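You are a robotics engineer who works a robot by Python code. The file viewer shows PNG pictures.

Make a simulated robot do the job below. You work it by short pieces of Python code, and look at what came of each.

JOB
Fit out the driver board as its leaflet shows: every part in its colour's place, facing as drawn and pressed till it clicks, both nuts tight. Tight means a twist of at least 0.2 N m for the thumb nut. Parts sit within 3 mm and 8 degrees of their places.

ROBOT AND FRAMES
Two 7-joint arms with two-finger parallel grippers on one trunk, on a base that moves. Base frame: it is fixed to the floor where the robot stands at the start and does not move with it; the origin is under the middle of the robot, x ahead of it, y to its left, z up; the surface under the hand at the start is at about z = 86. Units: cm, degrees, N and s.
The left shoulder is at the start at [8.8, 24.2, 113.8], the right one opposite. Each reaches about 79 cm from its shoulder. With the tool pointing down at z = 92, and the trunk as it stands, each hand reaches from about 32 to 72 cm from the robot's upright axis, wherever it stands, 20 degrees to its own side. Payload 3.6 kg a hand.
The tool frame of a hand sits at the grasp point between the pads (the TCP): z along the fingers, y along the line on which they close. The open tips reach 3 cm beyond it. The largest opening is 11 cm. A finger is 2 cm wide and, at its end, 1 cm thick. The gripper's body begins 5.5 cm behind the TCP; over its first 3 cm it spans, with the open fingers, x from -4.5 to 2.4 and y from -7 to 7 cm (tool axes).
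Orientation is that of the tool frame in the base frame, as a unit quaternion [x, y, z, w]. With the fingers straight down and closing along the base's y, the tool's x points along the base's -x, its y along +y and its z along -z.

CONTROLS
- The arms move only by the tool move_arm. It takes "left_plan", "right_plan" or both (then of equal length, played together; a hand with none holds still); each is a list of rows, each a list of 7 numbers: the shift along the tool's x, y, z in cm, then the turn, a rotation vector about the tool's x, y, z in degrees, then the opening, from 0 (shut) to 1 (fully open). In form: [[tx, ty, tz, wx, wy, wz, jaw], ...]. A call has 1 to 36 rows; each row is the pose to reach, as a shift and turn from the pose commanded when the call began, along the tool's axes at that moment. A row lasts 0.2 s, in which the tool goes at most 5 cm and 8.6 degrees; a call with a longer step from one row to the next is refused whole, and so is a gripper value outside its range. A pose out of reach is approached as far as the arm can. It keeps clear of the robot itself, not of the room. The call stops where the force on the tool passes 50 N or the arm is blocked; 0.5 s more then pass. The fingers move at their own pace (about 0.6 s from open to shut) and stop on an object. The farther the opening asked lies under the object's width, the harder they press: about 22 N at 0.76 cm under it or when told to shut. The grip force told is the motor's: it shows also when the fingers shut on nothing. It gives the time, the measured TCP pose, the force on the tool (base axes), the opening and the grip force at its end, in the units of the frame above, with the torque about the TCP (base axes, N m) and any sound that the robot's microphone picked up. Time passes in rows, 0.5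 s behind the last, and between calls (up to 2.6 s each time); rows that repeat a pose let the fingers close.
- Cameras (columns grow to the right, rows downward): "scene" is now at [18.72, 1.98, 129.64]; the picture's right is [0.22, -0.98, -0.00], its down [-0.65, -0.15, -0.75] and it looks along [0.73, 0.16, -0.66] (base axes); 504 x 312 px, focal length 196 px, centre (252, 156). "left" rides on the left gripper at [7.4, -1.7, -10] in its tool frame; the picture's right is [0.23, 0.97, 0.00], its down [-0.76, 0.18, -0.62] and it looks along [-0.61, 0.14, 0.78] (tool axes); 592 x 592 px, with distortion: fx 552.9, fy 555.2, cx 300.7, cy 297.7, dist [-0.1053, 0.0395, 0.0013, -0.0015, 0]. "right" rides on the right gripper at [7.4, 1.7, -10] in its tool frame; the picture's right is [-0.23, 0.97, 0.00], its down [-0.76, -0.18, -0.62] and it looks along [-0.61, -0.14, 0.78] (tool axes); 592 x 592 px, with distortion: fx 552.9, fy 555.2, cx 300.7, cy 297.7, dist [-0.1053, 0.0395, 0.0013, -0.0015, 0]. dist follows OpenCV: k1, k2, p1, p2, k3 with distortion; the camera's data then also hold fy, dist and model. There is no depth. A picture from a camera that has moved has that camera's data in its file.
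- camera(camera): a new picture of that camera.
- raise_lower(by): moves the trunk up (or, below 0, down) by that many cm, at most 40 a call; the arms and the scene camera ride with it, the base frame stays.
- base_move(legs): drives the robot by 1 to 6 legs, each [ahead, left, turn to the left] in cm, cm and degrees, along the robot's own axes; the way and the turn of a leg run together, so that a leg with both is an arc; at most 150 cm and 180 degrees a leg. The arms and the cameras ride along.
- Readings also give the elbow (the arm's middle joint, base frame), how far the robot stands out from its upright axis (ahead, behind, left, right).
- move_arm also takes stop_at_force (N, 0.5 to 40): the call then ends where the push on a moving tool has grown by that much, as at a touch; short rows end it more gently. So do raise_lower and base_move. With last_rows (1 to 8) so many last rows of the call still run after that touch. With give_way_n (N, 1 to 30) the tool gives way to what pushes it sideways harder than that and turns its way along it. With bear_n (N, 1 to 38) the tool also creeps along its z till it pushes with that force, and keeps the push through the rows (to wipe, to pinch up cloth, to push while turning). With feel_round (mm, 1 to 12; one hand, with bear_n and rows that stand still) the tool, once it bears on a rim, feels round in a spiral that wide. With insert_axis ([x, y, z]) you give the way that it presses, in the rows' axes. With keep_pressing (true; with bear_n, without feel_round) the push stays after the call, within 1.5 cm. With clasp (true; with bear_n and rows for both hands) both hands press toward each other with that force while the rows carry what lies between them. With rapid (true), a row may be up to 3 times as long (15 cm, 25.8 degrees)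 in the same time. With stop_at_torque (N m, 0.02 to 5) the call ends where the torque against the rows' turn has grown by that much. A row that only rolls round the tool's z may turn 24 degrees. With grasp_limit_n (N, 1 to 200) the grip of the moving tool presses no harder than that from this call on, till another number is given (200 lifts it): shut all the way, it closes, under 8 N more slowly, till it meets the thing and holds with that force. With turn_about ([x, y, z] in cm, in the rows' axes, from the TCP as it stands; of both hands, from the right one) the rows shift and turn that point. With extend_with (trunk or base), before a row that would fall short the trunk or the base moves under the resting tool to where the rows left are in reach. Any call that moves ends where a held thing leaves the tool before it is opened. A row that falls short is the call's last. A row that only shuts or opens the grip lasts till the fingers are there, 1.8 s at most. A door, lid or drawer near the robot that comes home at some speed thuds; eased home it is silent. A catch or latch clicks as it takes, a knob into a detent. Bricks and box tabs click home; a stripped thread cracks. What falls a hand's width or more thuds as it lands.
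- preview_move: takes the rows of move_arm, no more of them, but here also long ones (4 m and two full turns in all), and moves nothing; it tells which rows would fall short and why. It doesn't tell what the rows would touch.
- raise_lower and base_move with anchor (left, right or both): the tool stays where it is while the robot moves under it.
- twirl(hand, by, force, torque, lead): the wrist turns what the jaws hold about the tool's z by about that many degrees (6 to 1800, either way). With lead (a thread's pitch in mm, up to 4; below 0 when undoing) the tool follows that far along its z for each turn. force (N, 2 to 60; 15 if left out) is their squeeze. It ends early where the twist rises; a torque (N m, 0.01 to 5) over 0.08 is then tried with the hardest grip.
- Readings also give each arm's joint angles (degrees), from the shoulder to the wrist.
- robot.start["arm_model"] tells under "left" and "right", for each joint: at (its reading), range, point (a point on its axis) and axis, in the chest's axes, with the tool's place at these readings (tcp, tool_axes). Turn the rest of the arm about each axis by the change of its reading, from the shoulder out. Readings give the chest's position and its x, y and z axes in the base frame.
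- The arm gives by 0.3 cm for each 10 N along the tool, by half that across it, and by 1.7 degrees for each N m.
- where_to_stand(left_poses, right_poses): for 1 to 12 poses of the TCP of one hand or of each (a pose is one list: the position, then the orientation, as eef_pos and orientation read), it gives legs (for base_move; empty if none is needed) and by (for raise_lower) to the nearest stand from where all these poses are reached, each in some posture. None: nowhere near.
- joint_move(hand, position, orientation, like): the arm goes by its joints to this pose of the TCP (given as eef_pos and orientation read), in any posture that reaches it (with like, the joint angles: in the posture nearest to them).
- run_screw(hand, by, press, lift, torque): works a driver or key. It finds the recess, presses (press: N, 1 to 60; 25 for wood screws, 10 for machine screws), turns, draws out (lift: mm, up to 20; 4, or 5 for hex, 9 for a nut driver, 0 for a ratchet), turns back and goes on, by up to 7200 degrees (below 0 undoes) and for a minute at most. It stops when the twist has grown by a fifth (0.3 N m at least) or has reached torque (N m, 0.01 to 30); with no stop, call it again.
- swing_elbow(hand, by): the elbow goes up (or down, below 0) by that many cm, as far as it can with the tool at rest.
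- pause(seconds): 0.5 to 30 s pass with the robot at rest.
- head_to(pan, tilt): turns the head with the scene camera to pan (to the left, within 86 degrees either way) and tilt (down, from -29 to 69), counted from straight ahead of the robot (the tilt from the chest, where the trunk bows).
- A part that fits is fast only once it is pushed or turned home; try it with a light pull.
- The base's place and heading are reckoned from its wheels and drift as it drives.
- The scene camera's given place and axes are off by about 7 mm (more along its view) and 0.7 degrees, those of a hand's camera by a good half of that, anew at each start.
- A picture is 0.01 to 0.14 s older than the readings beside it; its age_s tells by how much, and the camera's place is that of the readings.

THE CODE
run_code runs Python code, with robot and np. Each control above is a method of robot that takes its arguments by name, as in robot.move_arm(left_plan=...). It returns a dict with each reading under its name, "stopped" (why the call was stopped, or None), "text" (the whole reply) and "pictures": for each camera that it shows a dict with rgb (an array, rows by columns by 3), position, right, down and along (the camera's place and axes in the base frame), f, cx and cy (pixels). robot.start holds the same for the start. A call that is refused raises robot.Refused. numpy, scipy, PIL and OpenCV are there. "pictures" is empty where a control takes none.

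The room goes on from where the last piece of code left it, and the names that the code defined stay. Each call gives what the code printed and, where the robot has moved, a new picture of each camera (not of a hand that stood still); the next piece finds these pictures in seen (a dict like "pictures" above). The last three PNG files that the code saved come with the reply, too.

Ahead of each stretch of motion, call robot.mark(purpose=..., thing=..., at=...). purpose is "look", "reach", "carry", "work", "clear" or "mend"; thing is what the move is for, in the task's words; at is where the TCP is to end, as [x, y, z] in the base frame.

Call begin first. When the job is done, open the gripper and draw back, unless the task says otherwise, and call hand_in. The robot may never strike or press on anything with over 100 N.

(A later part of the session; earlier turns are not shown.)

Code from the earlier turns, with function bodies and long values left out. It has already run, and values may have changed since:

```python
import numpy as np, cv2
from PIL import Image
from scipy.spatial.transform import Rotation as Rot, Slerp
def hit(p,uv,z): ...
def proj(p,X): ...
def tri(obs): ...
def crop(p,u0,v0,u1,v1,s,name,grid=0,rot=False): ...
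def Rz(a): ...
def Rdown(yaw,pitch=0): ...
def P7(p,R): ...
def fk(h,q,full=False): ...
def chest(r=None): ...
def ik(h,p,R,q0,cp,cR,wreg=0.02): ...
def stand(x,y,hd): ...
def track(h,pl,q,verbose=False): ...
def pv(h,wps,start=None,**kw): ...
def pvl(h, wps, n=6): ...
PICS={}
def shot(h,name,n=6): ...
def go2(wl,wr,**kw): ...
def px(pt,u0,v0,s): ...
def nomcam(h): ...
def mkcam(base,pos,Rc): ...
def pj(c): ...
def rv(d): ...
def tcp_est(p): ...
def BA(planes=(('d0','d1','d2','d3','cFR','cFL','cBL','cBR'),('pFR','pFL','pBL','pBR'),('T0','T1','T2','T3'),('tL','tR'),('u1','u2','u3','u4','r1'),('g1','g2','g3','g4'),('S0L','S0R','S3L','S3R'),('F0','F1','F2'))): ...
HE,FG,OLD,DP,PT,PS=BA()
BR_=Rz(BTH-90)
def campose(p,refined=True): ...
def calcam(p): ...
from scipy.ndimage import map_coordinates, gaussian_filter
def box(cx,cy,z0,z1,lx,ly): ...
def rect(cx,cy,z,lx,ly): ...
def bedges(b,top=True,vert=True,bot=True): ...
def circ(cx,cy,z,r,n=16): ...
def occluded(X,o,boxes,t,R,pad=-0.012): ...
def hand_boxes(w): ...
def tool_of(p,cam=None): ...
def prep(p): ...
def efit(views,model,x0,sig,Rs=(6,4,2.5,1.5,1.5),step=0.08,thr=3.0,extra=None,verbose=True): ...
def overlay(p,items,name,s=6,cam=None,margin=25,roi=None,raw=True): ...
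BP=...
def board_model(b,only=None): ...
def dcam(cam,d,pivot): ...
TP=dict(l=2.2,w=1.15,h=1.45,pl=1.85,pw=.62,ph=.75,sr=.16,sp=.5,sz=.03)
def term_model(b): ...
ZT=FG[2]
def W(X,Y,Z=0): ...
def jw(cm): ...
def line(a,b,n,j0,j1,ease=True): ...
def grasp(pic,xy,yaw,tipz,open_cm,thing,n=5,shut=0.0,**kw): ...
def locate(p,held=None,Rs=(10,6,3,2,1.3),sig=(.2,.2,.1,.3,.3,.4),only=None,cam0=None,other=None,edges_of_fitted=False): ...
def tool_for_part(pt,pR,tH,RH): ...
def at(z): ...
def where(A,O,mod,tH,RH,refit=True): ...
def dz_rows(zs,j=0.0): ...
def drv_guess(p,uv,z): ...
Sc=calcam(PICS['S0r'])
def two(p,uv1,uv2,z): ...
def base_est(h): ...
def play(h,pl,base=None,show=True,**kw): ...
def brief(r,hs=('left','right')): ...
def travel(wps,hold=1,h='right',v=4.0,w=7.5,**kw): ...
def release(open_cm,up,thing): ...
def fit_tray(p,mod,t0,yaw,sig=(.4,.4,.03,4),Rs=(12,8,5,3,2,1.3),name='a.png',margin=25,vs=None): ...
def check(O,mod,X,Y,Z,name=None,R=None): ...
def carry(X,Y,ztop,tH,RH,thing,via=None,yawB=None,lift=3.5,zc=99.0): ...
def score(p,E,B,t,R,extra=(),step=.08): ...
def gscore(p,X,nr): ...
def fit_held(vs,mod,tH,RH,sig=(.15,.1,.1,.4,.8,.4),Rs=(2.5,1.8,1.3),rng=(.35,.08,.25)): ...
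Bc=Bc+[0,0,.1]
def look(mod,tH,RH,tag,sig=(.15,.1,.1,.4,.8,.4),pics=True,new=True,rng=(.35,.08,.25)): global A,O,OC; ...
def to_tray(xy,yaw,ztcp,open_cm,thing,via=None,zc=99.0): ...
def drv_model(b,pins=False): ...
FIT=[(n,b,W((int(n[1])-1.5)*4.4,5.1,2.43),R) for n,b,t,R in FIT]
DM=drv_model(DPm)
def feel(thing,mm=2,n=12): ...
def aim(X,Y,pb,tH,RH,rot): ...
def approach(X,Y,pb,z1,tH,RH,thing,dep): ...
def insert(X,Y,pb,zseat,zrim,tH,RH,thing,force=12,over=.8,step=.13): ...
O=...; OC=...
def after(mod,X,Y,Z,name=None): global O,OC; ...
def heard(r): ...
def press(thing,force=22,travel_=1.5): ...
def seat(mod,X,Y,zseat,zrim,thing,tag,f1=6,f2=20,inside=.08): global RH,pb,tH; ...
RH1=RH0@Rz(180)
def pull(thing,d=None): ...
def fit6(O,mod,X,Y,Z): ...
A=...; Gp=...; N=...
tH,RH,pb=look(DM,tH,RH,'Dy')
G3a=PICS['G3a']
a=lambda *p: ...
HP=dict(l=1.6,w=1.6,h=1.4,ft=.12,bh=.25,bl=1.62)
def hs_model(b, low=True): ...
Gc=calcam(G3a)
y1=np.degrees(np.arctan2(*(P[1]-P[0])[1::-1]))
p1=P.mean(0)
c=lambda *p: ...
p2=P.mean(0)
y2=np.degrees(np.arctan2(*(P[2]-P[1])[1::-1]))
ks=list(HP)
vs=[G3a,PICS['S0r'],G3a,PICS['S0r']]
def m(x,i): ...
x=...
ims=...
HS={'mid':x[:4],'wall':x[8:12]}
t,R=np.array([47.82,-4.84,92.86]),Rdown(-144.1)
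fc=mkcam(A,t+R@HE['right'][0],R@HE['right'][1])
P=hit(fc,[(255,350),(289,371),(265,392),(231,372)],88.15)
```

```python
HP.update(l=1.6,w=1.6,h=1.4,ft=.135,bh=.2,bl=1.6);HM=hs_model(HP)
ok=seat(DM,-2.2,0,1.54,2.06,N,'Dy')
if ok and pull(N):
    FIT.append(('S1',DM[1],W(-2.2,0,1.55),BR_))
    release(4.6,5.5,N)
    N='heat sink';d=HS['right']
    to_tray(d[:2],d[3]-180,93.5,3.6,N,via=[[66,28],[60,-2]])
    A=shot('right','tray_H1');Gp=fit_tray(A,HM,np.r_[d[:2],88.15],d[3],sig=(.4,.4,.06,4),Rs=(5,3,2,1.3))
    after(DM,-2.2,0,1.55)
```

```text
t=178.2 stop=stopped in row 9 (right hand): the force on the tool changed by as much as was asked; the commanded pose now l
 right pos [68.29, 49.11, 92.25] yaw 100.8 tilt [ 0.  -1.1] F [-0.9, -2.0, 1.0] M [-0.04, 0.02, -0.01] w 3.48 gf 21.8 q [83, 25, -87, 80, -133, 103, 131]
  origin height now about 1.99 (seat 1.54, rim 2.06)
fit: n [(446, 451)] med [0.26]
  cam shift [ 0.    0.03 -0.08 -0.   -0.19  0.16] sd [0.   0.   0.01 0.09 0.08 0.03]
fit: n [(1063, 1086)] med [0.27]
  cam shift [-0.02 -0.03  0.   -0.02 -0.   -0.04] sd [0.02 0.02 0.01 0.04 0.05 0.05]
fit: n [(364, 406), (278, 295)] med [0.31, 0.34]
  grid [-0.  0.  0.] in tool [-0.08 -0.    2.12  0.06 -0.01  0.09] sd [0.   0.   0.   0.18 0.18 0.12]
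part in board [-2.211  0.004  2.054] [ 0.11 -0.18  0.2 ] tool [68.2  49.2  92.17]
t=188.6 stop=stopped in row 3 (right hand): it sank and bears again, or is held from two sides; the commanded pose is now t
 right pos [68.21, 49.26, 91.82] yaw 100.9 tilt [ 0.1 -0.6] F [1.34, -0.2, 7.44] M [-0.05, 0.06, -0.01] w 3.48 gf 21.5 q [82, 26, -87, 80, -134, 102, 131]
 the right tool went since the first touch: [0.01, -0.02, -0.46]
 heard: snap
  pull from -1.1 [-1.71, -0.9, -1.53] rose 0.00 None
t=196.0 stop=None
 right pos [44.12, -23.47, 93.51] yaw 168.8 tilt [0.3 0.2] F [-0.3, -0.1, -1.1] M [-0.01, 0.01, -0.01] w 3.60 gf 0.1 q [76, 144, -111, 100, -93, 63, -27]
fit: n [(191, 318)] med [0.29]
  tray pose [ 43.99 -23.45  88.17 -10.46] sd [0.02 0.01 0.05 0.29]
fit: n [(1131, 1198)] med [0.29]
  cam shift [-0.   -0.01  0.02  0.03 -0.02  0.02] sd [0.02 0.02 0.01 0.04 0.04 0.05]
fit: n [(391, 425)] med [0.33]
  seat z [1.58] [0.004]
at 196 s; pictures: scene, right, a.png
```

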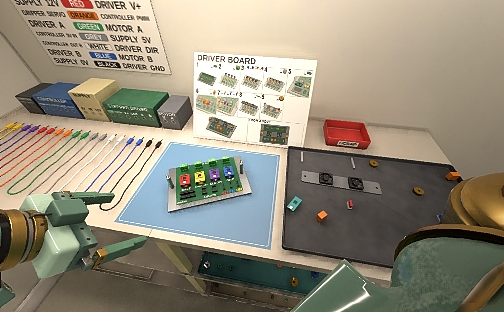

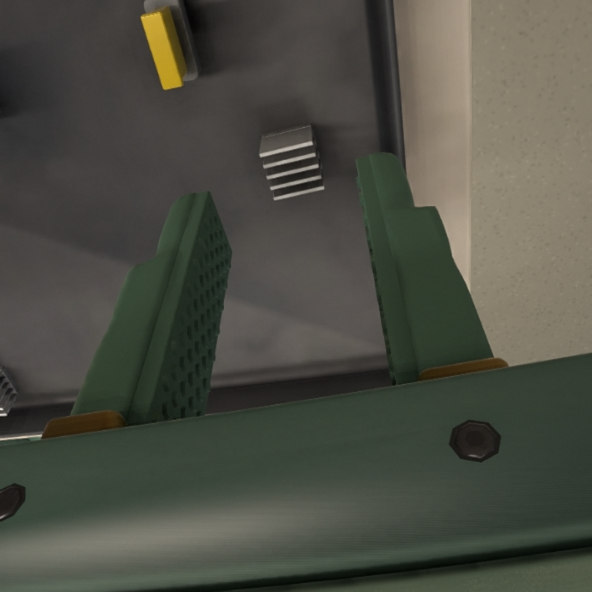

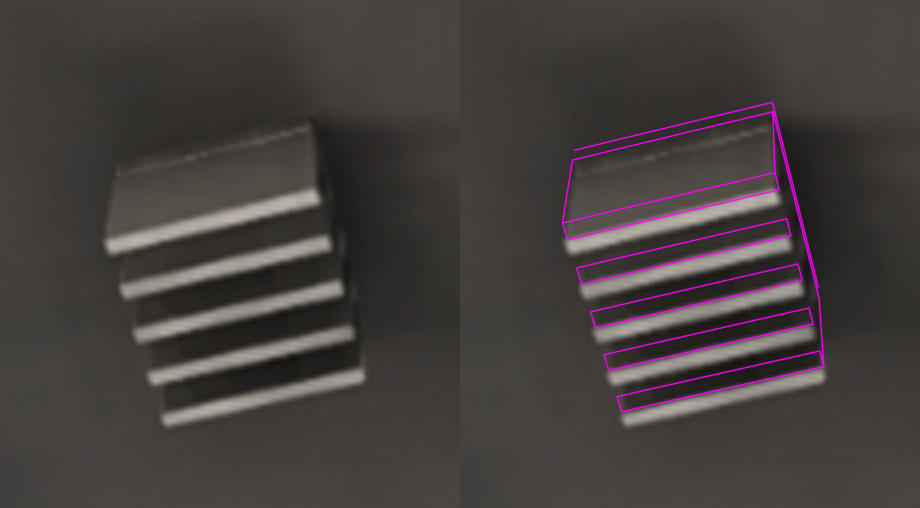

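```python
def fit_tray(p,mod,t0,yaw,sig=(.15,.15,.05,2),Rs=(2.5,1.8,1.3),name='a.png',margin=20,rng=.6,yr=(-3,0,3)):
    E,B=mod;t0=np.array(t0,float);best=[]
    for dyaw in yr:
        X,nr=score(p,E,B,t0,Rz(yaw+dyaw))
        for dx in np.arange(-rng,rng+.01,.04):
            for dy in np.arange(-rng,rng+.01,.04): best.append((gscore(p,X+[dx,dy,0],nr)/len(X),dx,dy,dyaw))
    best.sort(reverse=True);b=best[0]
    def m(x,i): return E,B,x[:3],Rz(x[3]),None
    x,sd=efit([p],m,np.r_[t0+[b[1],b[2],0],yaw+b[3]],sig,Rs=Rs);print('  tray pose',x.round(2),'grid',np.round(b,2))
    if name: overlay(p,[(E,B,x[:3],Rz(x[3]),(255,0,255))],name,s=3,margin=margin)
    return x
Gp=fit_tray(A,HM,np.r_[d[:2],88.15],d[3])
# fitted parts also serve as marks on the board
MARKS=[]
def add_marks(E,X,Y,Z): MARKS.extend([(a+[X,Y,Z],b+[X,Y,Z]) for a,b in E])
for i in range(4):
    X=(i-1.5)*4.4
    add_marks([e for k in range(4) for e in circ((k-1.5)*.5,0,TP['sz'],TP['sr'],8)],X,5.1,2.44)
    add_marks(rect(0,0,0,2.8,3.6)+rect(0,.5,.3,1.66,1.66)+rect(0,.5,.01,1,1)+circ(0,-1.2,.27,.4,12),X,0,1.56)
def locate(p,held=None,Rs=(10,6,3,2,1.3),sig=(.2,.2,.1,.3,.3,.4),only=None,cam0=None,other=None):
    c0=cam0 or campose(p,False);piv=tool_of(p,c0)[0]+[0,0,-4] if p['h']=='right' else Bc
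    E,B=board_model(BP,only);E=E+MARKS;B=B+[(lo+BR_.T@(f[2]-Bc),hi+BR_.T@(f[2]-Bc)) for f in FIT for lo,hi in f[1]]
    def m(x,i): return E,B,Bc,BR_,dcam(c0,x,piv)
    ex=([held] if held else [])+([other] if other else [])
    x,sd=efit([p],m,np.zeros(6),sig,Rs=Rs,step=.15,extra=lambda i:ex,verbose=False)
    p['cam']=dcam(c0,x,piv);print('  cam shift',p['h'],x.round(2));return x
if np.linalg.norm(Gp[:2]-d[:2])<.4:
    r=grasp(A,Gp[:2],Gp[3]-180,88.15-.85,2.7,N)
    tH=np.array([0,0,ZT-.85]);RH=RH1
    carry(-6.6,.5,3.25+.9,tH,RH,N,via=[[59,-3],[67,30]],yawB=-259,zc=98.3)
    tH,RH,pb=look(HM,tH,RH,'H0')
```

```text
fit: n [(305, 318)] med [0.21]
  tray pose [ 43.89 -23.42  88.22 -10.26] grid [ 7.76 -0.2   0.08  0.  ]
t=198.0 stop=None
 right pos [43.92, -23.56, 89.77] yaw 169.6 tilt [ 0.1 -0.4] F [0.0, -0.15, 0.1] M [-0.03, -0.01, -0.01] w 1.48 gf 21.8 q [74, 139, -119, 98, -88, 52, -25]
t=203.6 stop=None
 right pos [67.66, 53.86, 94.11] yaw 100.7 tilt [-0.4 -0.1] F [0.4, -0.3, -0.2] M [0.04, -0.02, -0.02] w 1.48 gf 22.1 q [79, 17, -77, 72, -144, 113, 125]
  cam shift right [-0.1  -0.08 -0.08  0.2  -0.14  0.18]
  cam shift left [ 0.03  0.02 -0.03 -0.06  0.05 -0.  ]
fit: n [(181, 181), (43, 45)] med [0.25, 0.42]
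  grid [ 0.18 -0.04 -0.25] in tool [ 0.19 -0.04  1.54  0.02  0.43 -0.23] sd [0.01 0.1  0.01 0.36 0.24 0.28]
part in board [-6.6    0.278  4.483] [-0.21 -0.32  0.48] tool [67.58 53.78 94.02]
at 204 s; pictures: scene, right, a.png, fit.png
```

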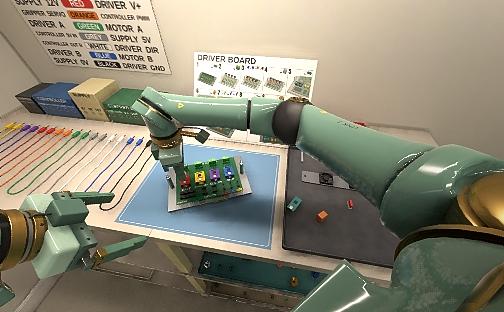

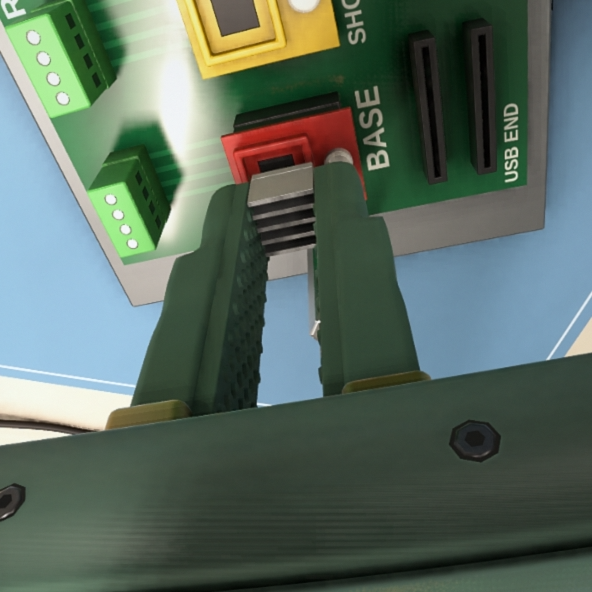

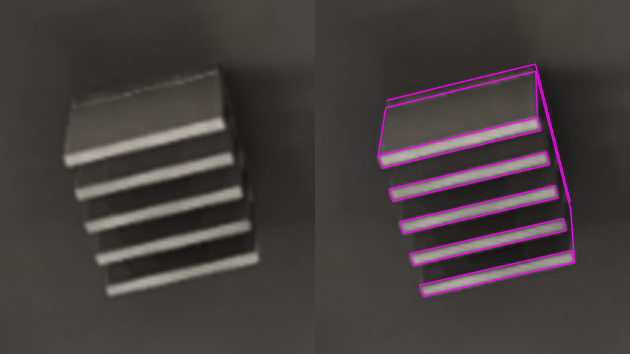

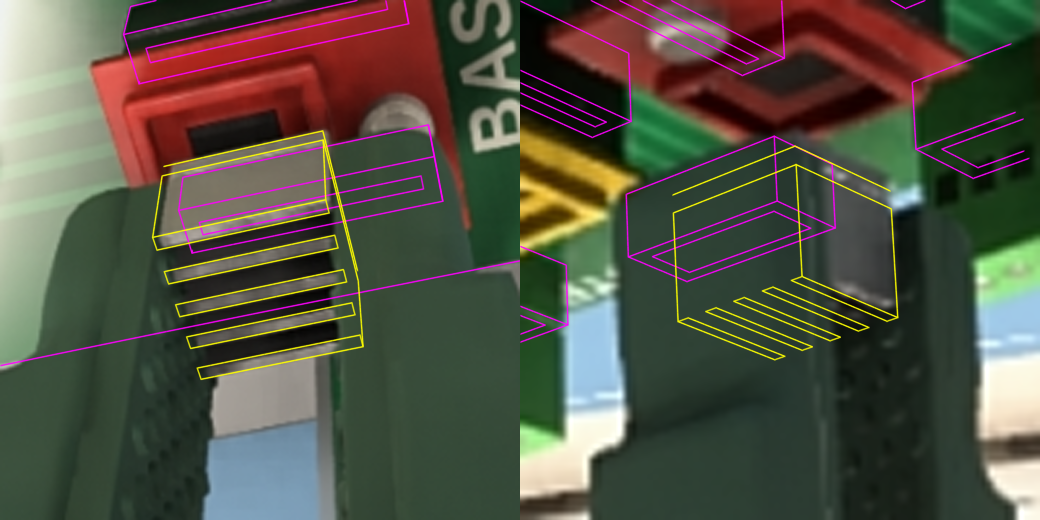

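```python
SG=(.15,.008,.1,.3,.6,.3)
tH,RH=fit_held([A,O],HM,np.array([.1,-.005,1.65]),RH1,sig=SG,rng=(.2,0,.2))
def report(mod,name='fit.png'):
    t,R=tool_of(A);pt,pR=t+R@tH,R@RH;pb=BR_.T@(pt-Bc)
    print('part in board',pb.round(3),Rot.from_matrix(BR_.T@pR).as_rotvec(degrees=True).round(2))
    fb=hand_boxes(A['w'])[1::2];fE=[e for b in fb for e in bedges(b)]
    it=[(*mod,pt,pR,(255,255,0)),(fE,fb,t,R,(0,255,255))];ims=[]
    for p,hw in ((A,70),(O,32)):
        u,v=proj(calcam(p),pt-[0,0,.8]).round().astype(int)
        ims.append(cv2.resize(overlay(p,it,None,s=300/hw,roi=(u-hw,v-hw,u+hw,v+hw),raw=False),(600,600)))
    Image.fromarray(np.concatenate(ims,1)).save(name);return pb
pb=report(HM)
```

```text
fit: n [(186, 186), (38, 40)] med [0.22, 0.41]
  grid [ 0.08  0.   -0.1 ] in tool [ 0.19 -0.01  1.53  0.03  0.38 -0.15] sd [0.01 0.01 0.01 0.28 0.23 0.23]
part in board [-6.598  0.243  4.487] [-0.2  -0.27  0.4 ]
at 204 s; pictures: fit.png
```

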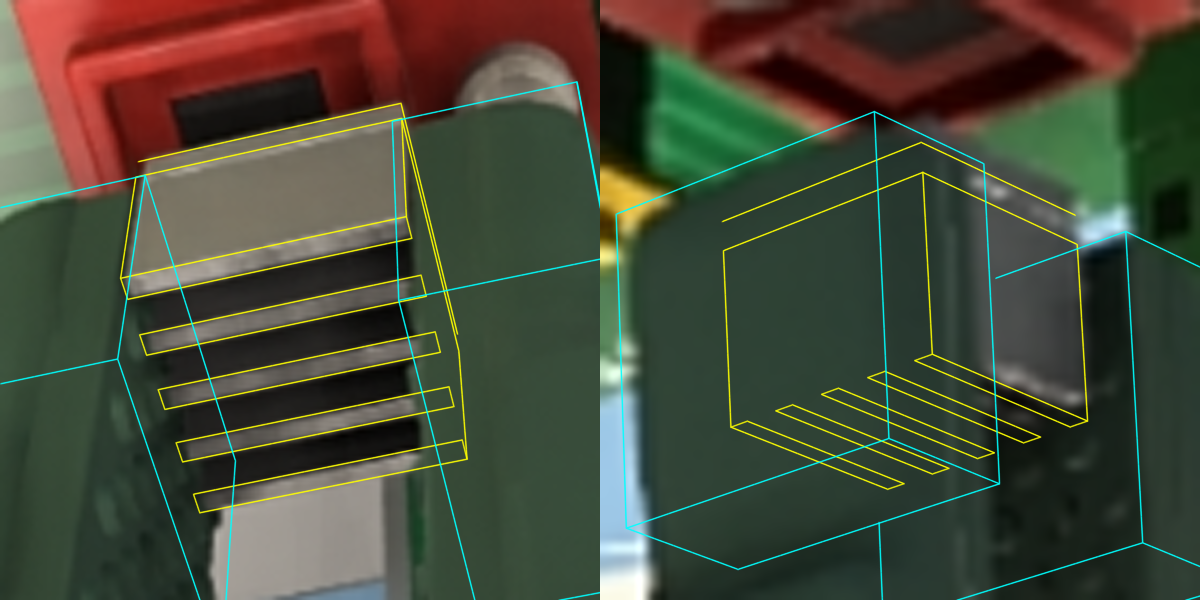

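```python
tH,RH=fit_held([A,O],HM,np.array([.11,-.005,1.69]),RH1,sig=SG,rng=(.04,0,0),Rs=(1.3,1.2))
pb=report(HM)
```

```text
fit: n [(164, 182), (51, 57)] med [0.2, 0.35]
  grid [-0.  0.  0.] in tool [ 0.12 -0.    1.65  0.02 -1.35 -0.04] sd [0.   0.01 0.01 0.28 0.28 0.23]
part in board [-6.667  0.242  4.372] [-0.21  1.46  0.28]
at 204 s; pictures: fit.png
```

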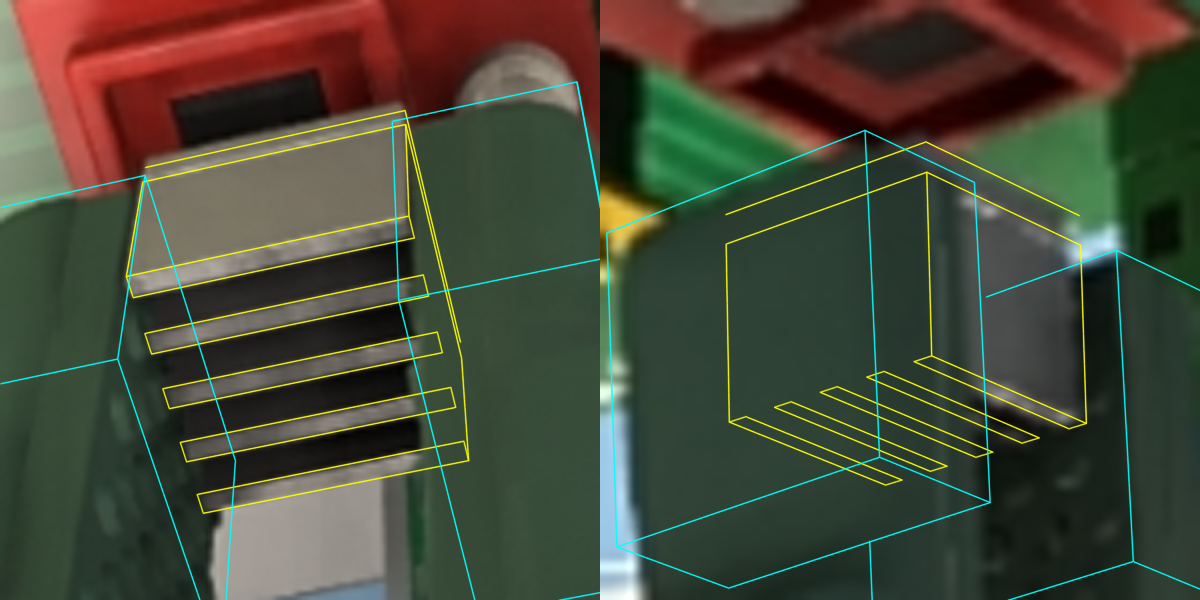

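```python
HP.update(h=1.44);HM=hs_model(HP);SG=(.15,.008,.1,.2,.2,.3)
tH,RH=fit_held([A,O],HM,np.array([.12,-.005,1.65]),RH1,sig=SG,rng=(0,0,0),Rs=(1.5,1.2))
pb=report(HM)
ok,z=insert(-6.6,.5,pb,3.0,3.33,tH,RH,N,force=8)
tH,RH,pb=look(HM,tH,RH,'H0b',rng=(0,0,0),sig=(.02,.008,.02,.2,.2,.2),pics=False);pb=report(HM)
```

```text
fit: n [(183, 183), (50, 55)] med [0.26, 0.23]
  grid [0. 0. 0.] in tool [ 0.14 -0.    1.62  0.02 -0.03 -0.13] sd [0.   0.01 0.01 0.19 0.16 0.23]
part in board [-6.647  0.242  4.402] [-0.21  0.14  0.38]
t=206.0 stop=stopped in row 9 (right hand): the force on the tool changed by as much as was asked; the commanded pose now l
 right pos [67.99, 53.83, 92.76] yaw 100.7 tilt [-0.5 -0.2] F [-1.5, -0.7, 2.3] M [-0.06, -0.01, 0.04] w 1.48 gf 22.0 q [78, 16, -77, 70, -144, 111, 124]
 heard: snap
  origin height now about 3.05 (seat 3.00, rim 3.33)
  cam shift right [-0.01 -0.03 -0.03  0.17 -0.11  0.2 ]
  cam shift left [-0.01 -0.03 -0.   -0.01 -0.01 -0.02]
fit: n [(173, 184), (23, 23)] med [0.24, 0.37]
  grid [0. 0. 0.] in tool [ 0.15 -0.    1.61  0.01 -0.18 -0.02] sd [0.01 0.01 0.01 0.19 0.16 0.17]
part in board [-6.591  0.554  3.115] [-0.33  0.26  0.4 ] tool [67.9  53.79 92.72]
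part in board [-6.591  0.554  3.115] [-0.33  0.26  0.4 ]
at 206 s; pictures: scene, right, fit.png
```

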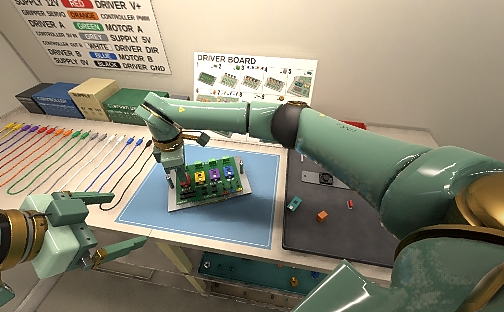

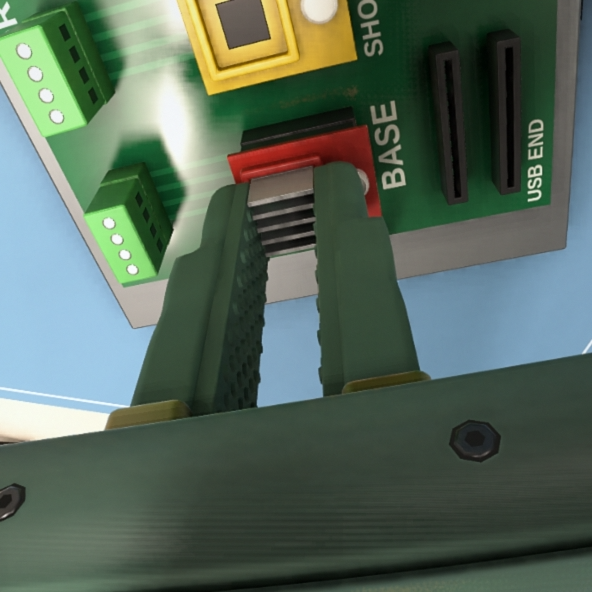

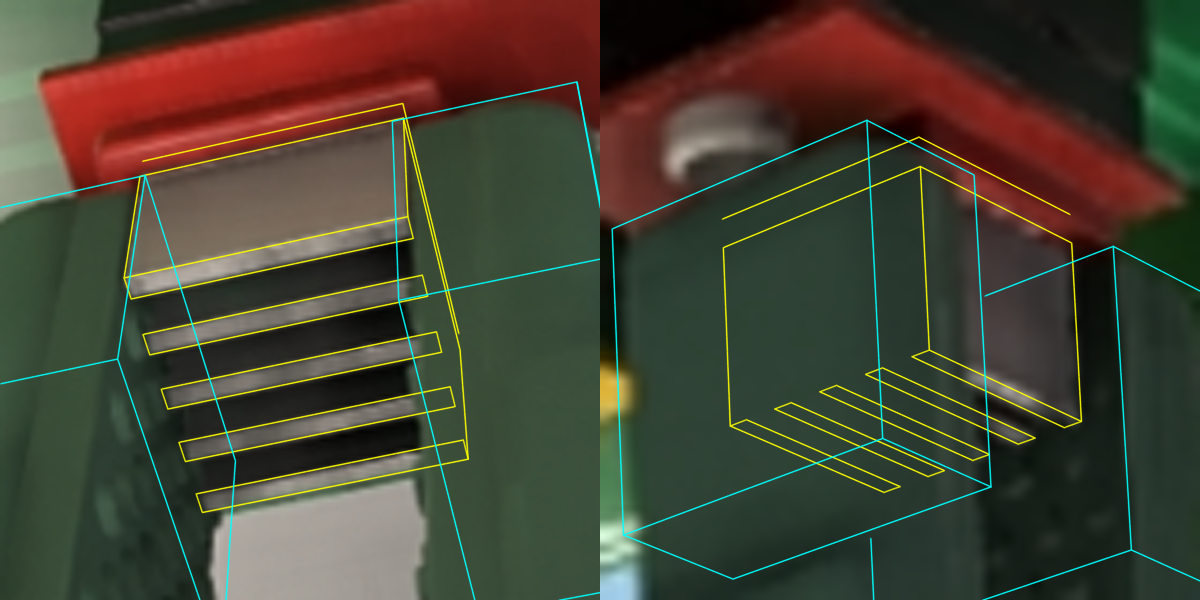

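```python
press(N,20,1.1)
tH,RH,pb=look(HM,tH,RH,'H0c',rng=(0,0,0),sig=(.02,.008,.04,.2,.2,.2),pics=False);pb=report(HM)
```

```text
t=207.6 stop=None
 right pos [67.96, 53.78, 92.82] yaw 100.9 tilt [-0.1 -0.1] F [1.0, -5.0, 20.7] M [-0.2, -0.04, 0.02] w 1.48 gf 22.1 q [79, 17, -79, 70, -142, 109, 126]
  cam shift right [-0.03 -0.02 -0.17  0.11 -0.08  0.08]
  cam shift left [-0.06 -0.08  0.03  0.06 -0.05  0.  ]
fit: n [(172, 184), (21, 21)] med [0.18, 0.58]
  grid [0. 0. 0.] in tool [ 0.16 -0.    1.59  0.   -0.15 -0.02] sd [0.01 0.01 0.01 0.19 0.16 0.17]
part in board [-6.588  0.536  3.065] [0.04 0.39 0.35] tool [67.87 53.79 92.65]
part in board [-6.588  0.536  3.065] [0.04 0.39 0.35]
at 208 s; pictures: scene, fit.png
```

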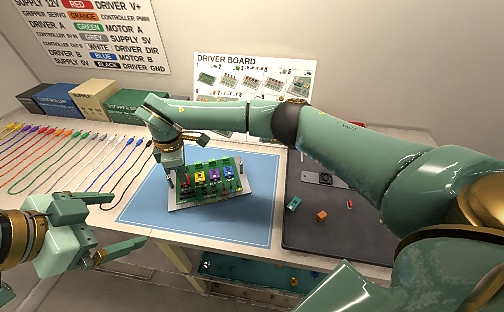

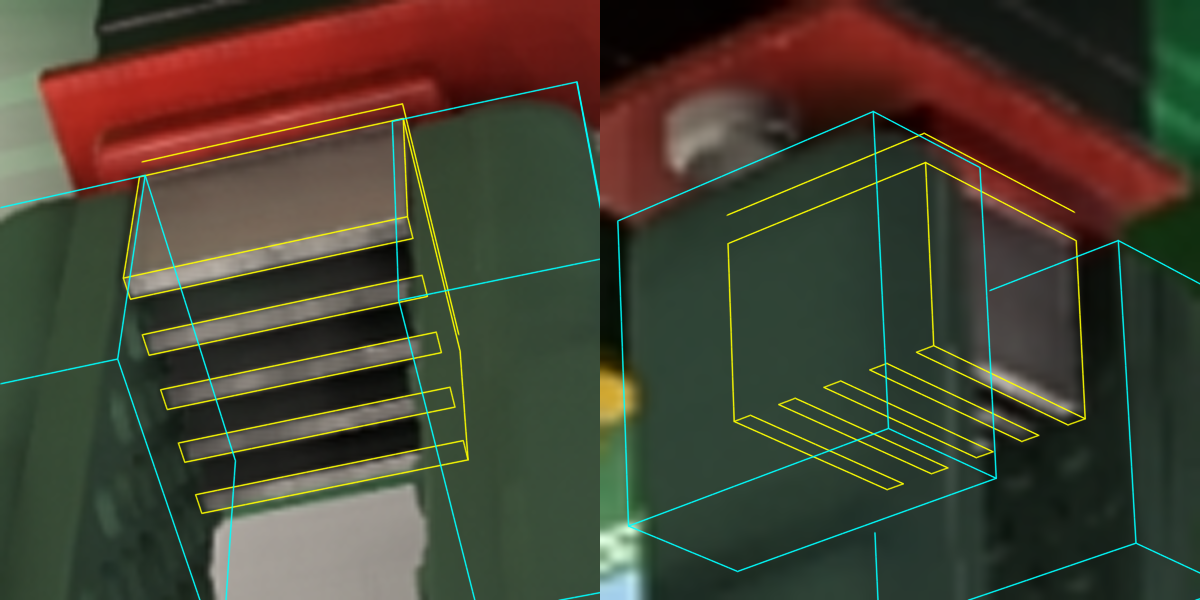

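```python
if pull(N):
    FIT.append(('H0',HM[1],W(-6.6,.5,3.02),BR_))
    release(2.6,5,N)
    d=HS['mid']
    to_tray(d[:2],d[3]-180,93.5,3.4,N,via=[[67,30],[61,-2]])
    A=shot('right','tray_H2');Gp=fit_tray(A,HM,np.r_[d[:2],88.2],d[3],margin=70)
    after(hs_model(HP,False),-6.6,.5,3.02);fit6(O,DM,-6.6,0,1.55)
    q=dict(O);q['rgb']=(255*(O['rgb']/255.)**.6).astype('u1');crop(q,270,85,450,200,5,'b.png',rot=True)
```

```text
pull from 20.7 [1.16, -1.57, 3.64] rose 0.00 None
  pull from 3.64 [1.27, -0.83, -1.35] rose 0.00 None
t=215.9 stop=None
 right pos [51.42, -22.25, 93.27] yaw 145.6 tilt [-0.1  0.4] F [1.0, -0.5, 0.1] M [0.0, -0.02, -0.01] w 3.29 gf 0.1 q [80, 135, -107, 96, -99, 71, 1]
fit: n [(307, 318)] med [0.22]
  tray pose [ 51.69 -22.39  88.26 -34.22] grid [ 7.51 -0.04 -0.04  0.  ]
  cam shift left [ 0.09  0.07 -0.04  0.02  0.04  0.01]
fit: n [(200, 200)] med [0.28]
  seat z [3.072] [0.005]
fit: n [(257, 307)] med [0.22]
[ 1.564  0.881 -0.688] [0.006 0.255 0.314]
at 216 s; pictures: scene, right, a.png, b.png
```

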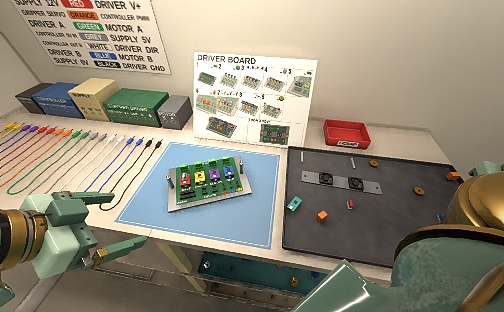

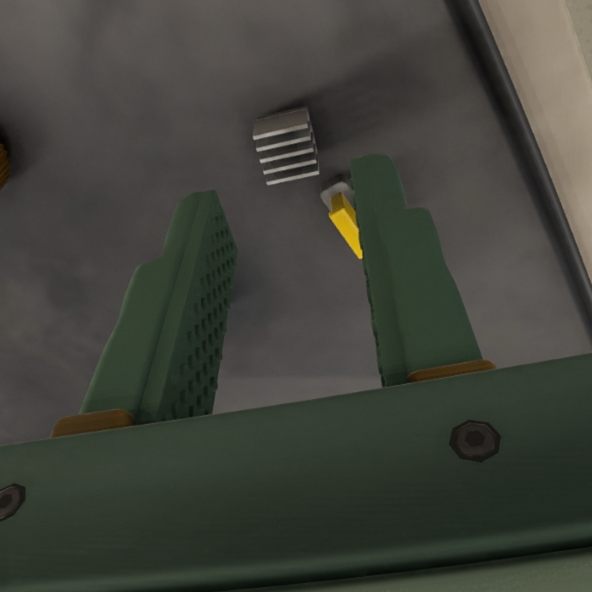

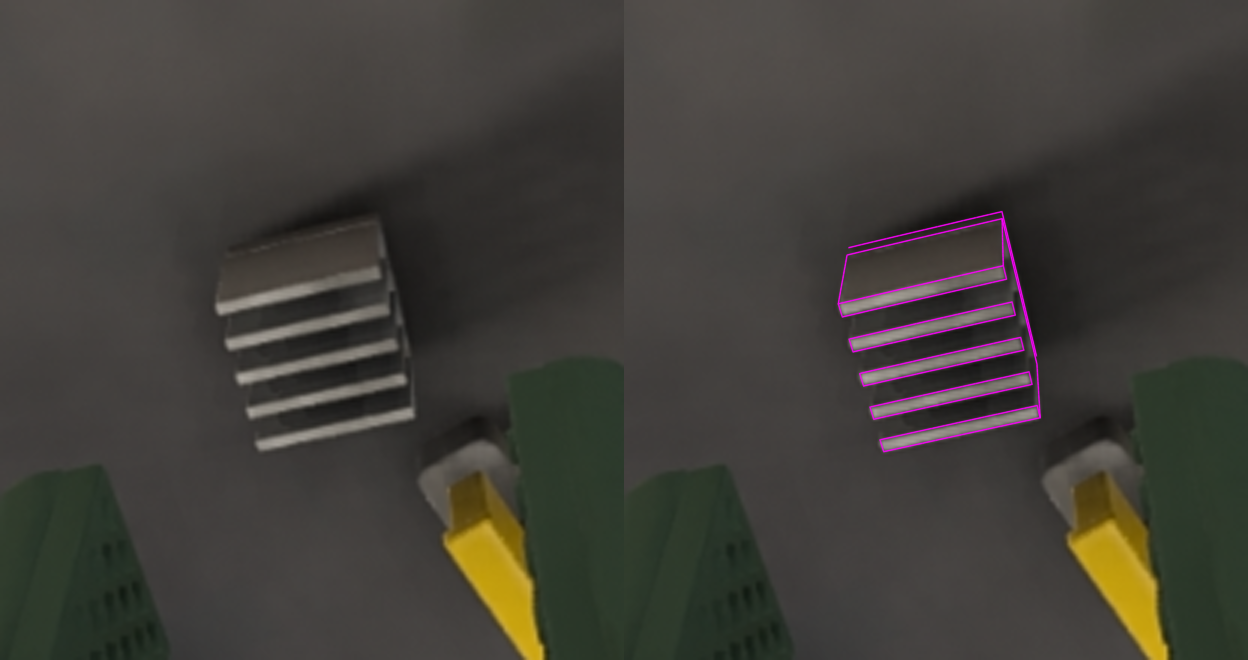

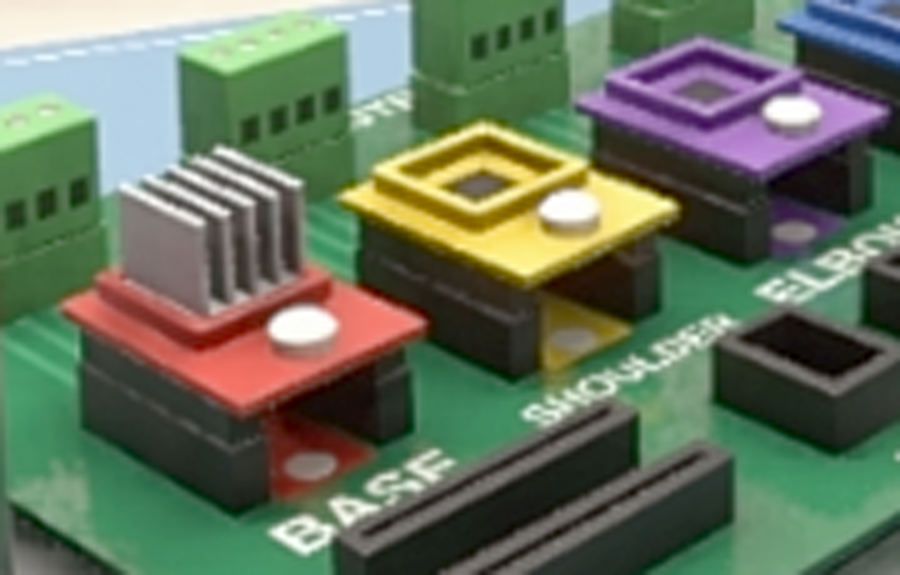

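```python
Ac=calcam(A);Rg=Rdown(Gp[3]-180)
a=lambda *p:px(p,170,70,4.5)
f1,e=tri([(Ac,(336.5,208)),(Sc,a(292,412))]);print(f1,e)
for uv,z in (((329.5,215),f1[2]),((346,207),f1[2]),((320,194),87.2),((343,181),87.2)):
    print((Rg.T@(hit(Ac,uv,z)-Gp[:3])).round(2))
```

```text
[ 49.54947724 -22.2208244   88.59089155] [array([-1. ,  0.2]), array([-0.3, -0.1])]
[-2.05  0.84 -0.33]
[-1.89  1.38 -0.33]
[-2.03  0.59  1.06]
[-1.74  1.4   1.06]
at 216 s; pictures: none, as the robot has not moved
```

```python
HP.update(h=1.5,bh=.22);HM=hs_model(HP)
def look_hs(tag,tz):
    global tH,RH,pb,A,O,OC
    tH=np.array([0,-.005,tz]);RH=RH1
    A=shot('right',tag+'a');O=shot('left',tag+'o')
    t,R=tool_of(A);locate(A,(HM[1],t+R@tH,R@RH))
    t,R=tool_of(A);locate(O,(HM[1],t+R@tH,R@RH),cam0=OC,Rs=(3,1.5),sig=(.05,)*3+(.1,)*3,other=(hand_boxes(A['w']),t,R));OC=O['cam']
    # bright fin tops, scored by their contrast to the gaps beside them
    top=np.array([[(i-2)*.366,y,0] for i in range(5) for y in np.linspace(-.7,.7,12)]);best=[]
    hb=hand_boxes(A['w']);vis=[~occluded((t+R@tH)+top@(R@RH).T,campose(p)[0],hb,t,R,pad=.12) for p in (A,O)]
    for dx in np.arange(-.4,.41,.02):
        for dz in np.arange(-.3,.31,.02):
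            s=0
            for p,v in zip((A,O),vis):
                o,Rc=campose(p);g=prep(p).mean(2) if 'gr' not in p else p['gr'];p['gr']=g
                f=lambda off:map_coordinates(g,pj(((t+R@(tH+[dx,0,dz]))+(top[v]+[off,0,0])@(R@RH).T-o)@Rc).T[::-1],order=1)
                if v.sum(): s+=(f(0)-np.maximum(f(.17),f(-.17))).mean()
            best.append((s,dx,dz))
    best.sort(reverse=True);print('  fins',np.round(best[0],2),[v.sum() for v in vis])
    tH,RH=fit_held([A,O],HM,tH+[best[0][1],0,best[0][2]],RH1,sig=(.1,.008,.05,.2,.2,.3),rng=(0,0,0),Rs=(1.3,1.2))
    pb=report(HM)
r=grasp(A,Gp[:2],Gp[3]-180,88.25-.8,2.5,N)
tz=r['right_eef_pos'][2]-88.27-.05;print(tz)
carry(-2.2,.5,3.37+.9,np.array([0,0,tz]),RH1,N,via=[[61,-2],[67,30]],yawB=-259,zc=98.3)
look_hs('H1',tz)
```

```text
t=217.8 stop=None
 right pos [51.82, -22.49, 90.15] yaw 146.2 tilt [ 0.3 -0.1] F [0.04, 0.04, 0.02] M [-0.01, -0.02, -0.02] w 1.52 gf 22.0 q [84, 132, -113, 93, -100, 66, 2]
1.8300000000000096
t=222.9 stop=None
 right pos [68.6, 49.31, 93.61] yaw 100.6 tilt [ 0.  -0.2] F [-0.1, 0.0, -0.1] M [-0.03, 0.03, -0.01] w 1.51 gf 21.5 q [80, 26, -79, 81, -140, 110, 127]
  cam shift right [-0.    0.01 -0.07  0.04 -0.06  0.2 ]
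  cam shift left [ 0.    0.02 -0.01 -0.01 -0.01  0.01]
  fins [ 8.516e+01 -1.200e-01  4.000e-02] [np.int64(41), np.int64(9)]
fit: n [(164, 175), (114, 116)] med [0.43, 0.25]
  grid [0. 0. 0.] in tool [-0.12 -0.    1.84 -0.02 -0.3   0.04] sd [0.   0.01 0.01 0.19 0.18 0.25]
part in board [-2.35   0.39   3.743] [0.05 0.14 0.  ]
at 223 s; pictures: scene, right, fit.png
```

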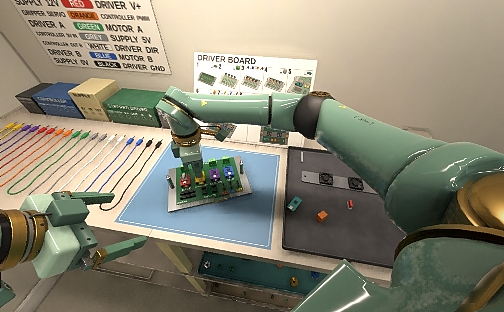

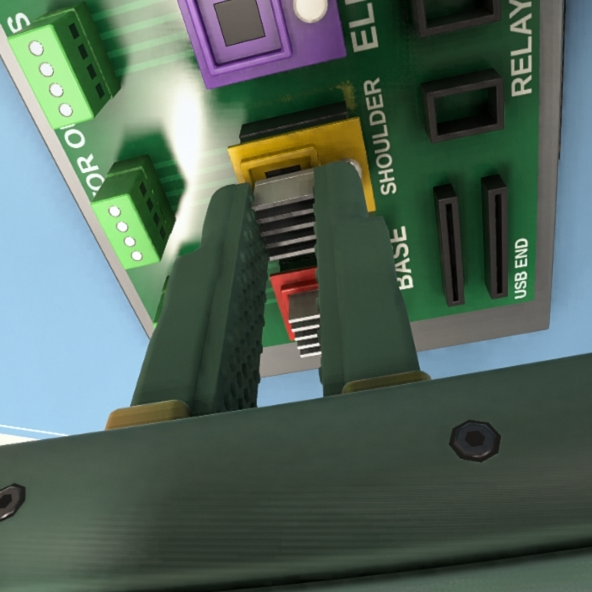

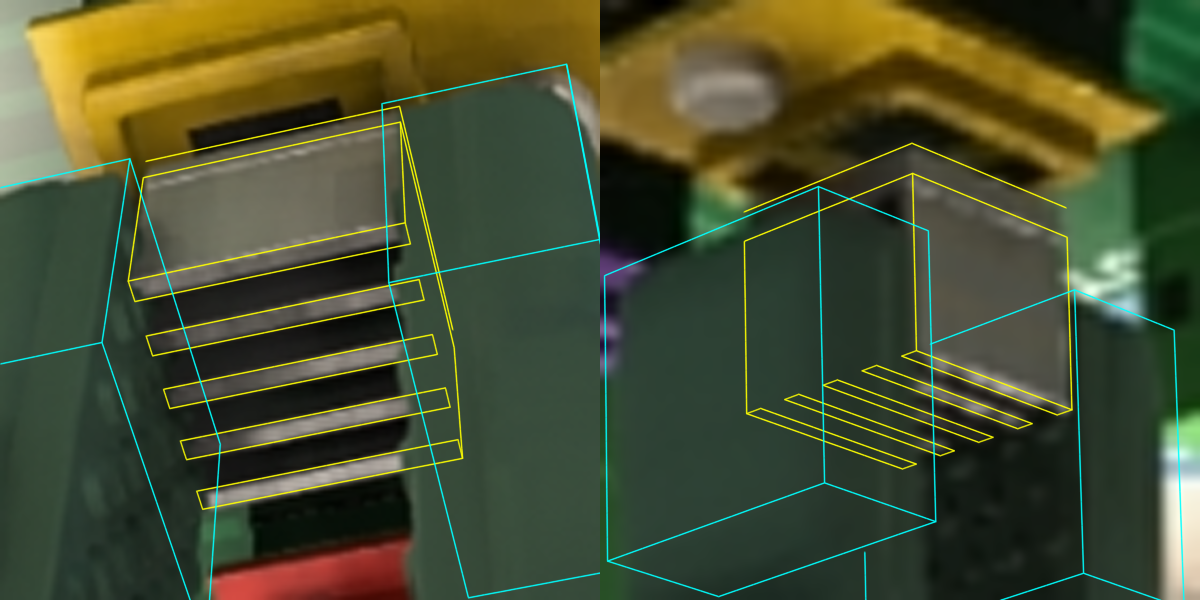

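```python
HP.update(bh=.3);HM=hs_model(HP)
def seat_hs(X,tag):
    global tH,RH,pb
    ok,z=insert(X,.52,pb,3.06,3.36,tH,RH,N,force=10)
    if not ok:
        tH,RH,pb=look(HM,tH,RH,tag+'b',rng=(0,0,0),sig=(.02,.008,.02,.2,.2,.2),pics=False)
        if pb[2]<3.25: ok=press(N,14,.8)
        elif np.hypot(pb[0]-X,pb[1]-.5)<.2: ok=feel(N,2,12)
    return ok
if seat_hs(-2.2,'H1') and pull(N):
    FIT.append(('H1',HM[1],W(-2.2,.5,3.06),BR_))
    release(2.6,5,N)
    d=HS['near']
    to_tray(d[:2],d[3]-360,93.5,3.4,N,via=[[67,30],[59,0],[48,-8]],zc=97.5)
    A=shot('right','tray_H3');Gp=fit_tray(A,HM,np.r_[d[:2],88.25],d[3],margin=70)
    after(hs_model(HP,False),-2.2,.5,3.06)
```

```text
t=225.8 stop=stopped in row 12 (right hand): the force on the tool changed by as much as was asked; the commanded pose now 
 right pos [68.84, 49.08, 92.99] yaw 100.7 tilt [ 0.  -0.5] F [-1.2, -1.1, 1.7] M [-0.1, 0.08, 0.0] w 1.51 gf 21.8 q [79, 25, -80, 80, -140, 109, 127]
 heard: snap
  origin height now about 3.12 (seat 3.06, rim 3.36)
  pull from 1.7 [-1.68, -0.7, -4.33] rose 0.00 None
t=234.1 stop=None
 right pos [39.64, -7.0, 93.41] yaw 163.7 tilt [0.1 0.2] F [0.2, 0.0, 0.2] M [-0.01, 0.01, 0.02] w 3.40 gf 0.0 q [40, 142, -113, 139, -110, 21, 37]
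fit: n [(293, 318)] med [0.25]
  tray pose [ 39.87  -6.71  88.24 162.52] grid [7.65 0.12 0.16 0.  ]
  cam shift left [-0.03 -0.01  0.02  0.02  0.03  0.01]
fit: n [(200, 200)] med [0.23]
  seat z [3.09] [0.005]
at 234 s; pictures: scene, right, a.png
```

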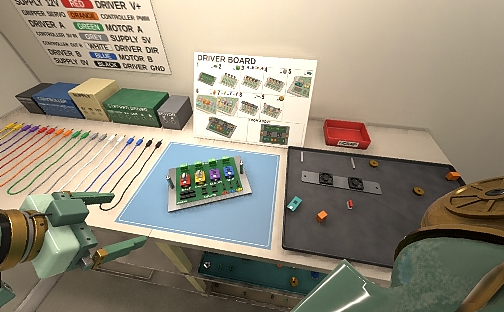

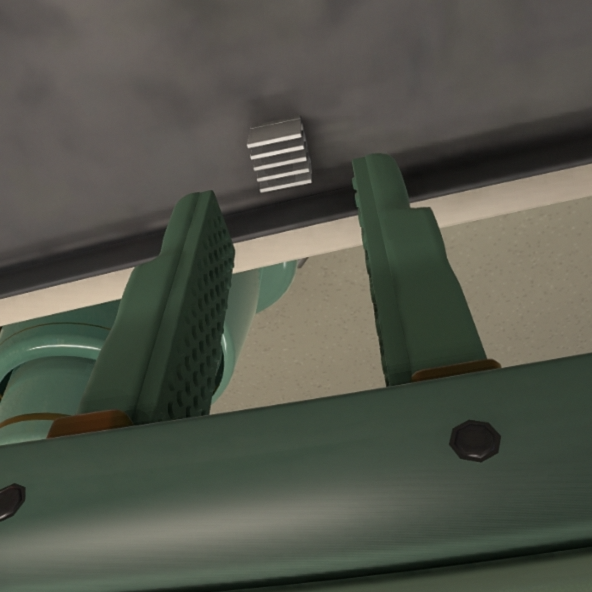

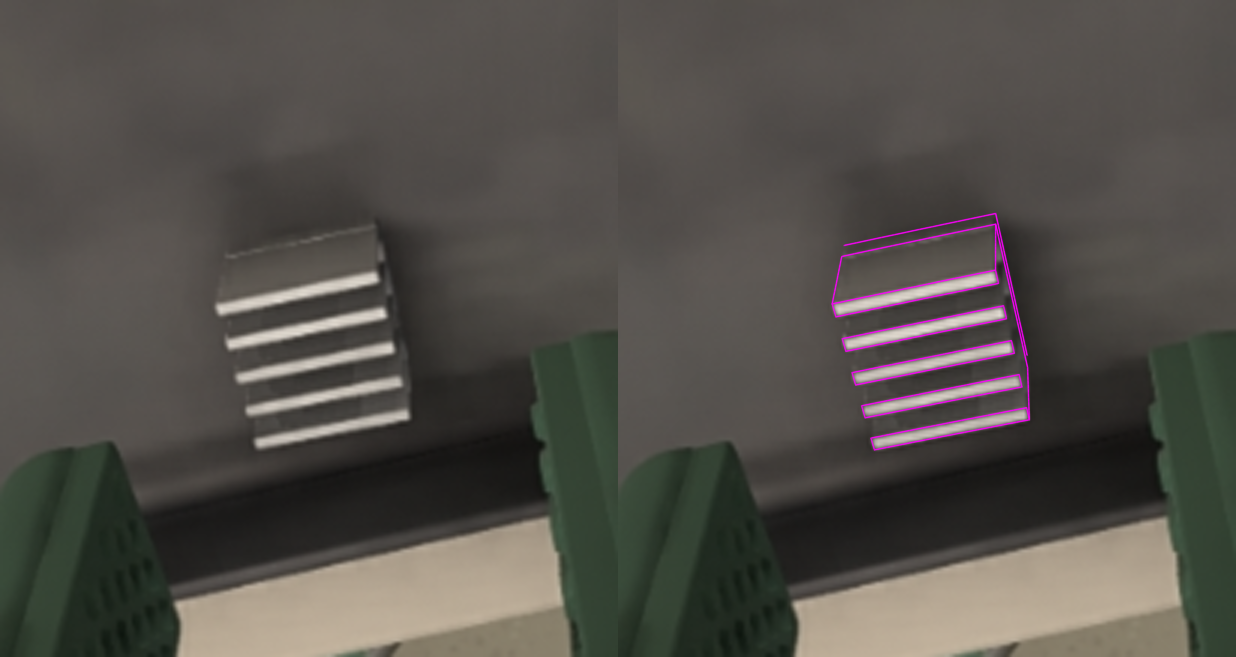

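```python
ok=pv('right',[(np.r_[Gp[:2],90.1],Rdown(Gp[3]),.2),(np.r_[Gp[:2],93.5],Rdown(Gp[3]),.2),([48,-8,97.5],Rdown(-205),0),([59,0,98],Rdown(-220),0),([67,30,98.3],Rdown(-245),0),(W(2.2,.5,6.3),Rdown(-259),0)])
if ok:
    r=grasp(A,Gp[:2],Gp[3],88.25-.8,2.6,N)
    tz=r['right_eef_pos'][2]-88.27-.05;print(tz)
    carry(2.2,.5,3.37+1.1,np.array([0,0,tz]),RH1,N,via=[[48,-8],[59,0],[66,30]],yawB=-259,zc=98.3)
    look_hs('H2',tz)
```

```text
21 every row is in reach
t=236.1 stop=None
 right pos [39.87, -6.61, 90.19] yaw 162.6 tilt [ 0.1 -0.1] F [-0.15, 0.2, 0.13] M [-0.02, 0.0, 0.02] w 1.49 gf 22.1 q [50, 138, -119, 137, -124, 27, 46]
1.8700000000000017
t=241.4 stop=None
 right pos [69.68, 44.82, 94.39] yaw 100.5 tilt [-0.3 -0.2] F [0.4, -0.6, -0.5] M [0.0, -0.01, 0.04] w 1.49 gf 21.9 q [76, 33, -73, 88, -145, 114, 122]
  cam shift right [-0.08 -0.05 -0.14 -0.01 -0.16  0.12]
  cam shift left [ 0.01  0.02 -0.01  0.   -0.03  0.01]
  fins [ 6.565e+01 -3.200e-01  4.000e-02] [np.int64(40), np.int64(13)]
fit: n [(125, 166), (139, 188)] med [0.19, 0.6]
  grid [0. 0. 0.] in tool [-0.34 -0.    1.94 -0.04 -0.08  0.16] sd [0.   0.01 0.01 0.19 0.19 0.25]
part in board [2.092 0.472 4.284] [-0.18 -0.1  -0.2 ]
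at 241 s; pictures: scene, right, fit.png
```

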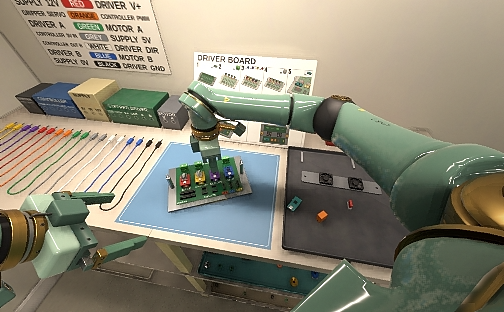

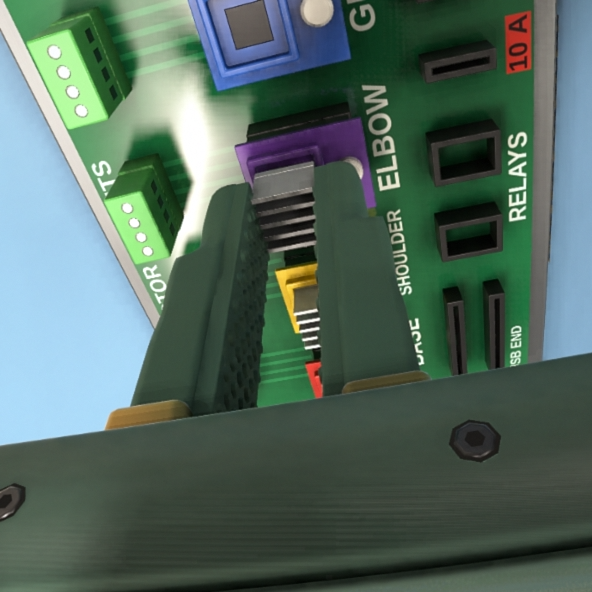

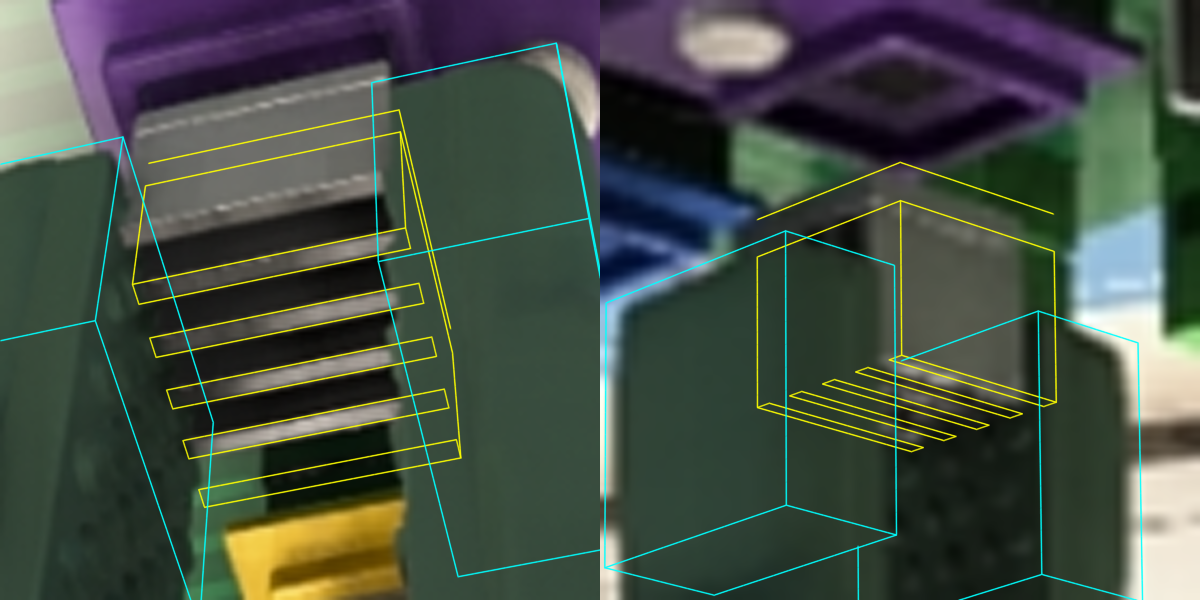

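```python
tH,RH=fit_held([A,O],HM,np.array([.04,-.005,1.92]),RH1,sig=(.1,.008,.05,.2,.2,.3),rng=(.07,0,.1),Rs=(1.5,1.2))
pb=report(HM)
```

```text
fit: n [(179, 179), (120, 130)] med [0.26, 0.25]
  grid [-0.04  0.    0.05] in tool [-0.   -0.    1.98 -0.05 -0.26  0.19] sd [0.   0.01 0.01 0.19 0.17 0.23]
part in board [2.435 0.473 4.245] [-0.19  0.08 -0.23]
at 241 s; pictures: fit.png
```

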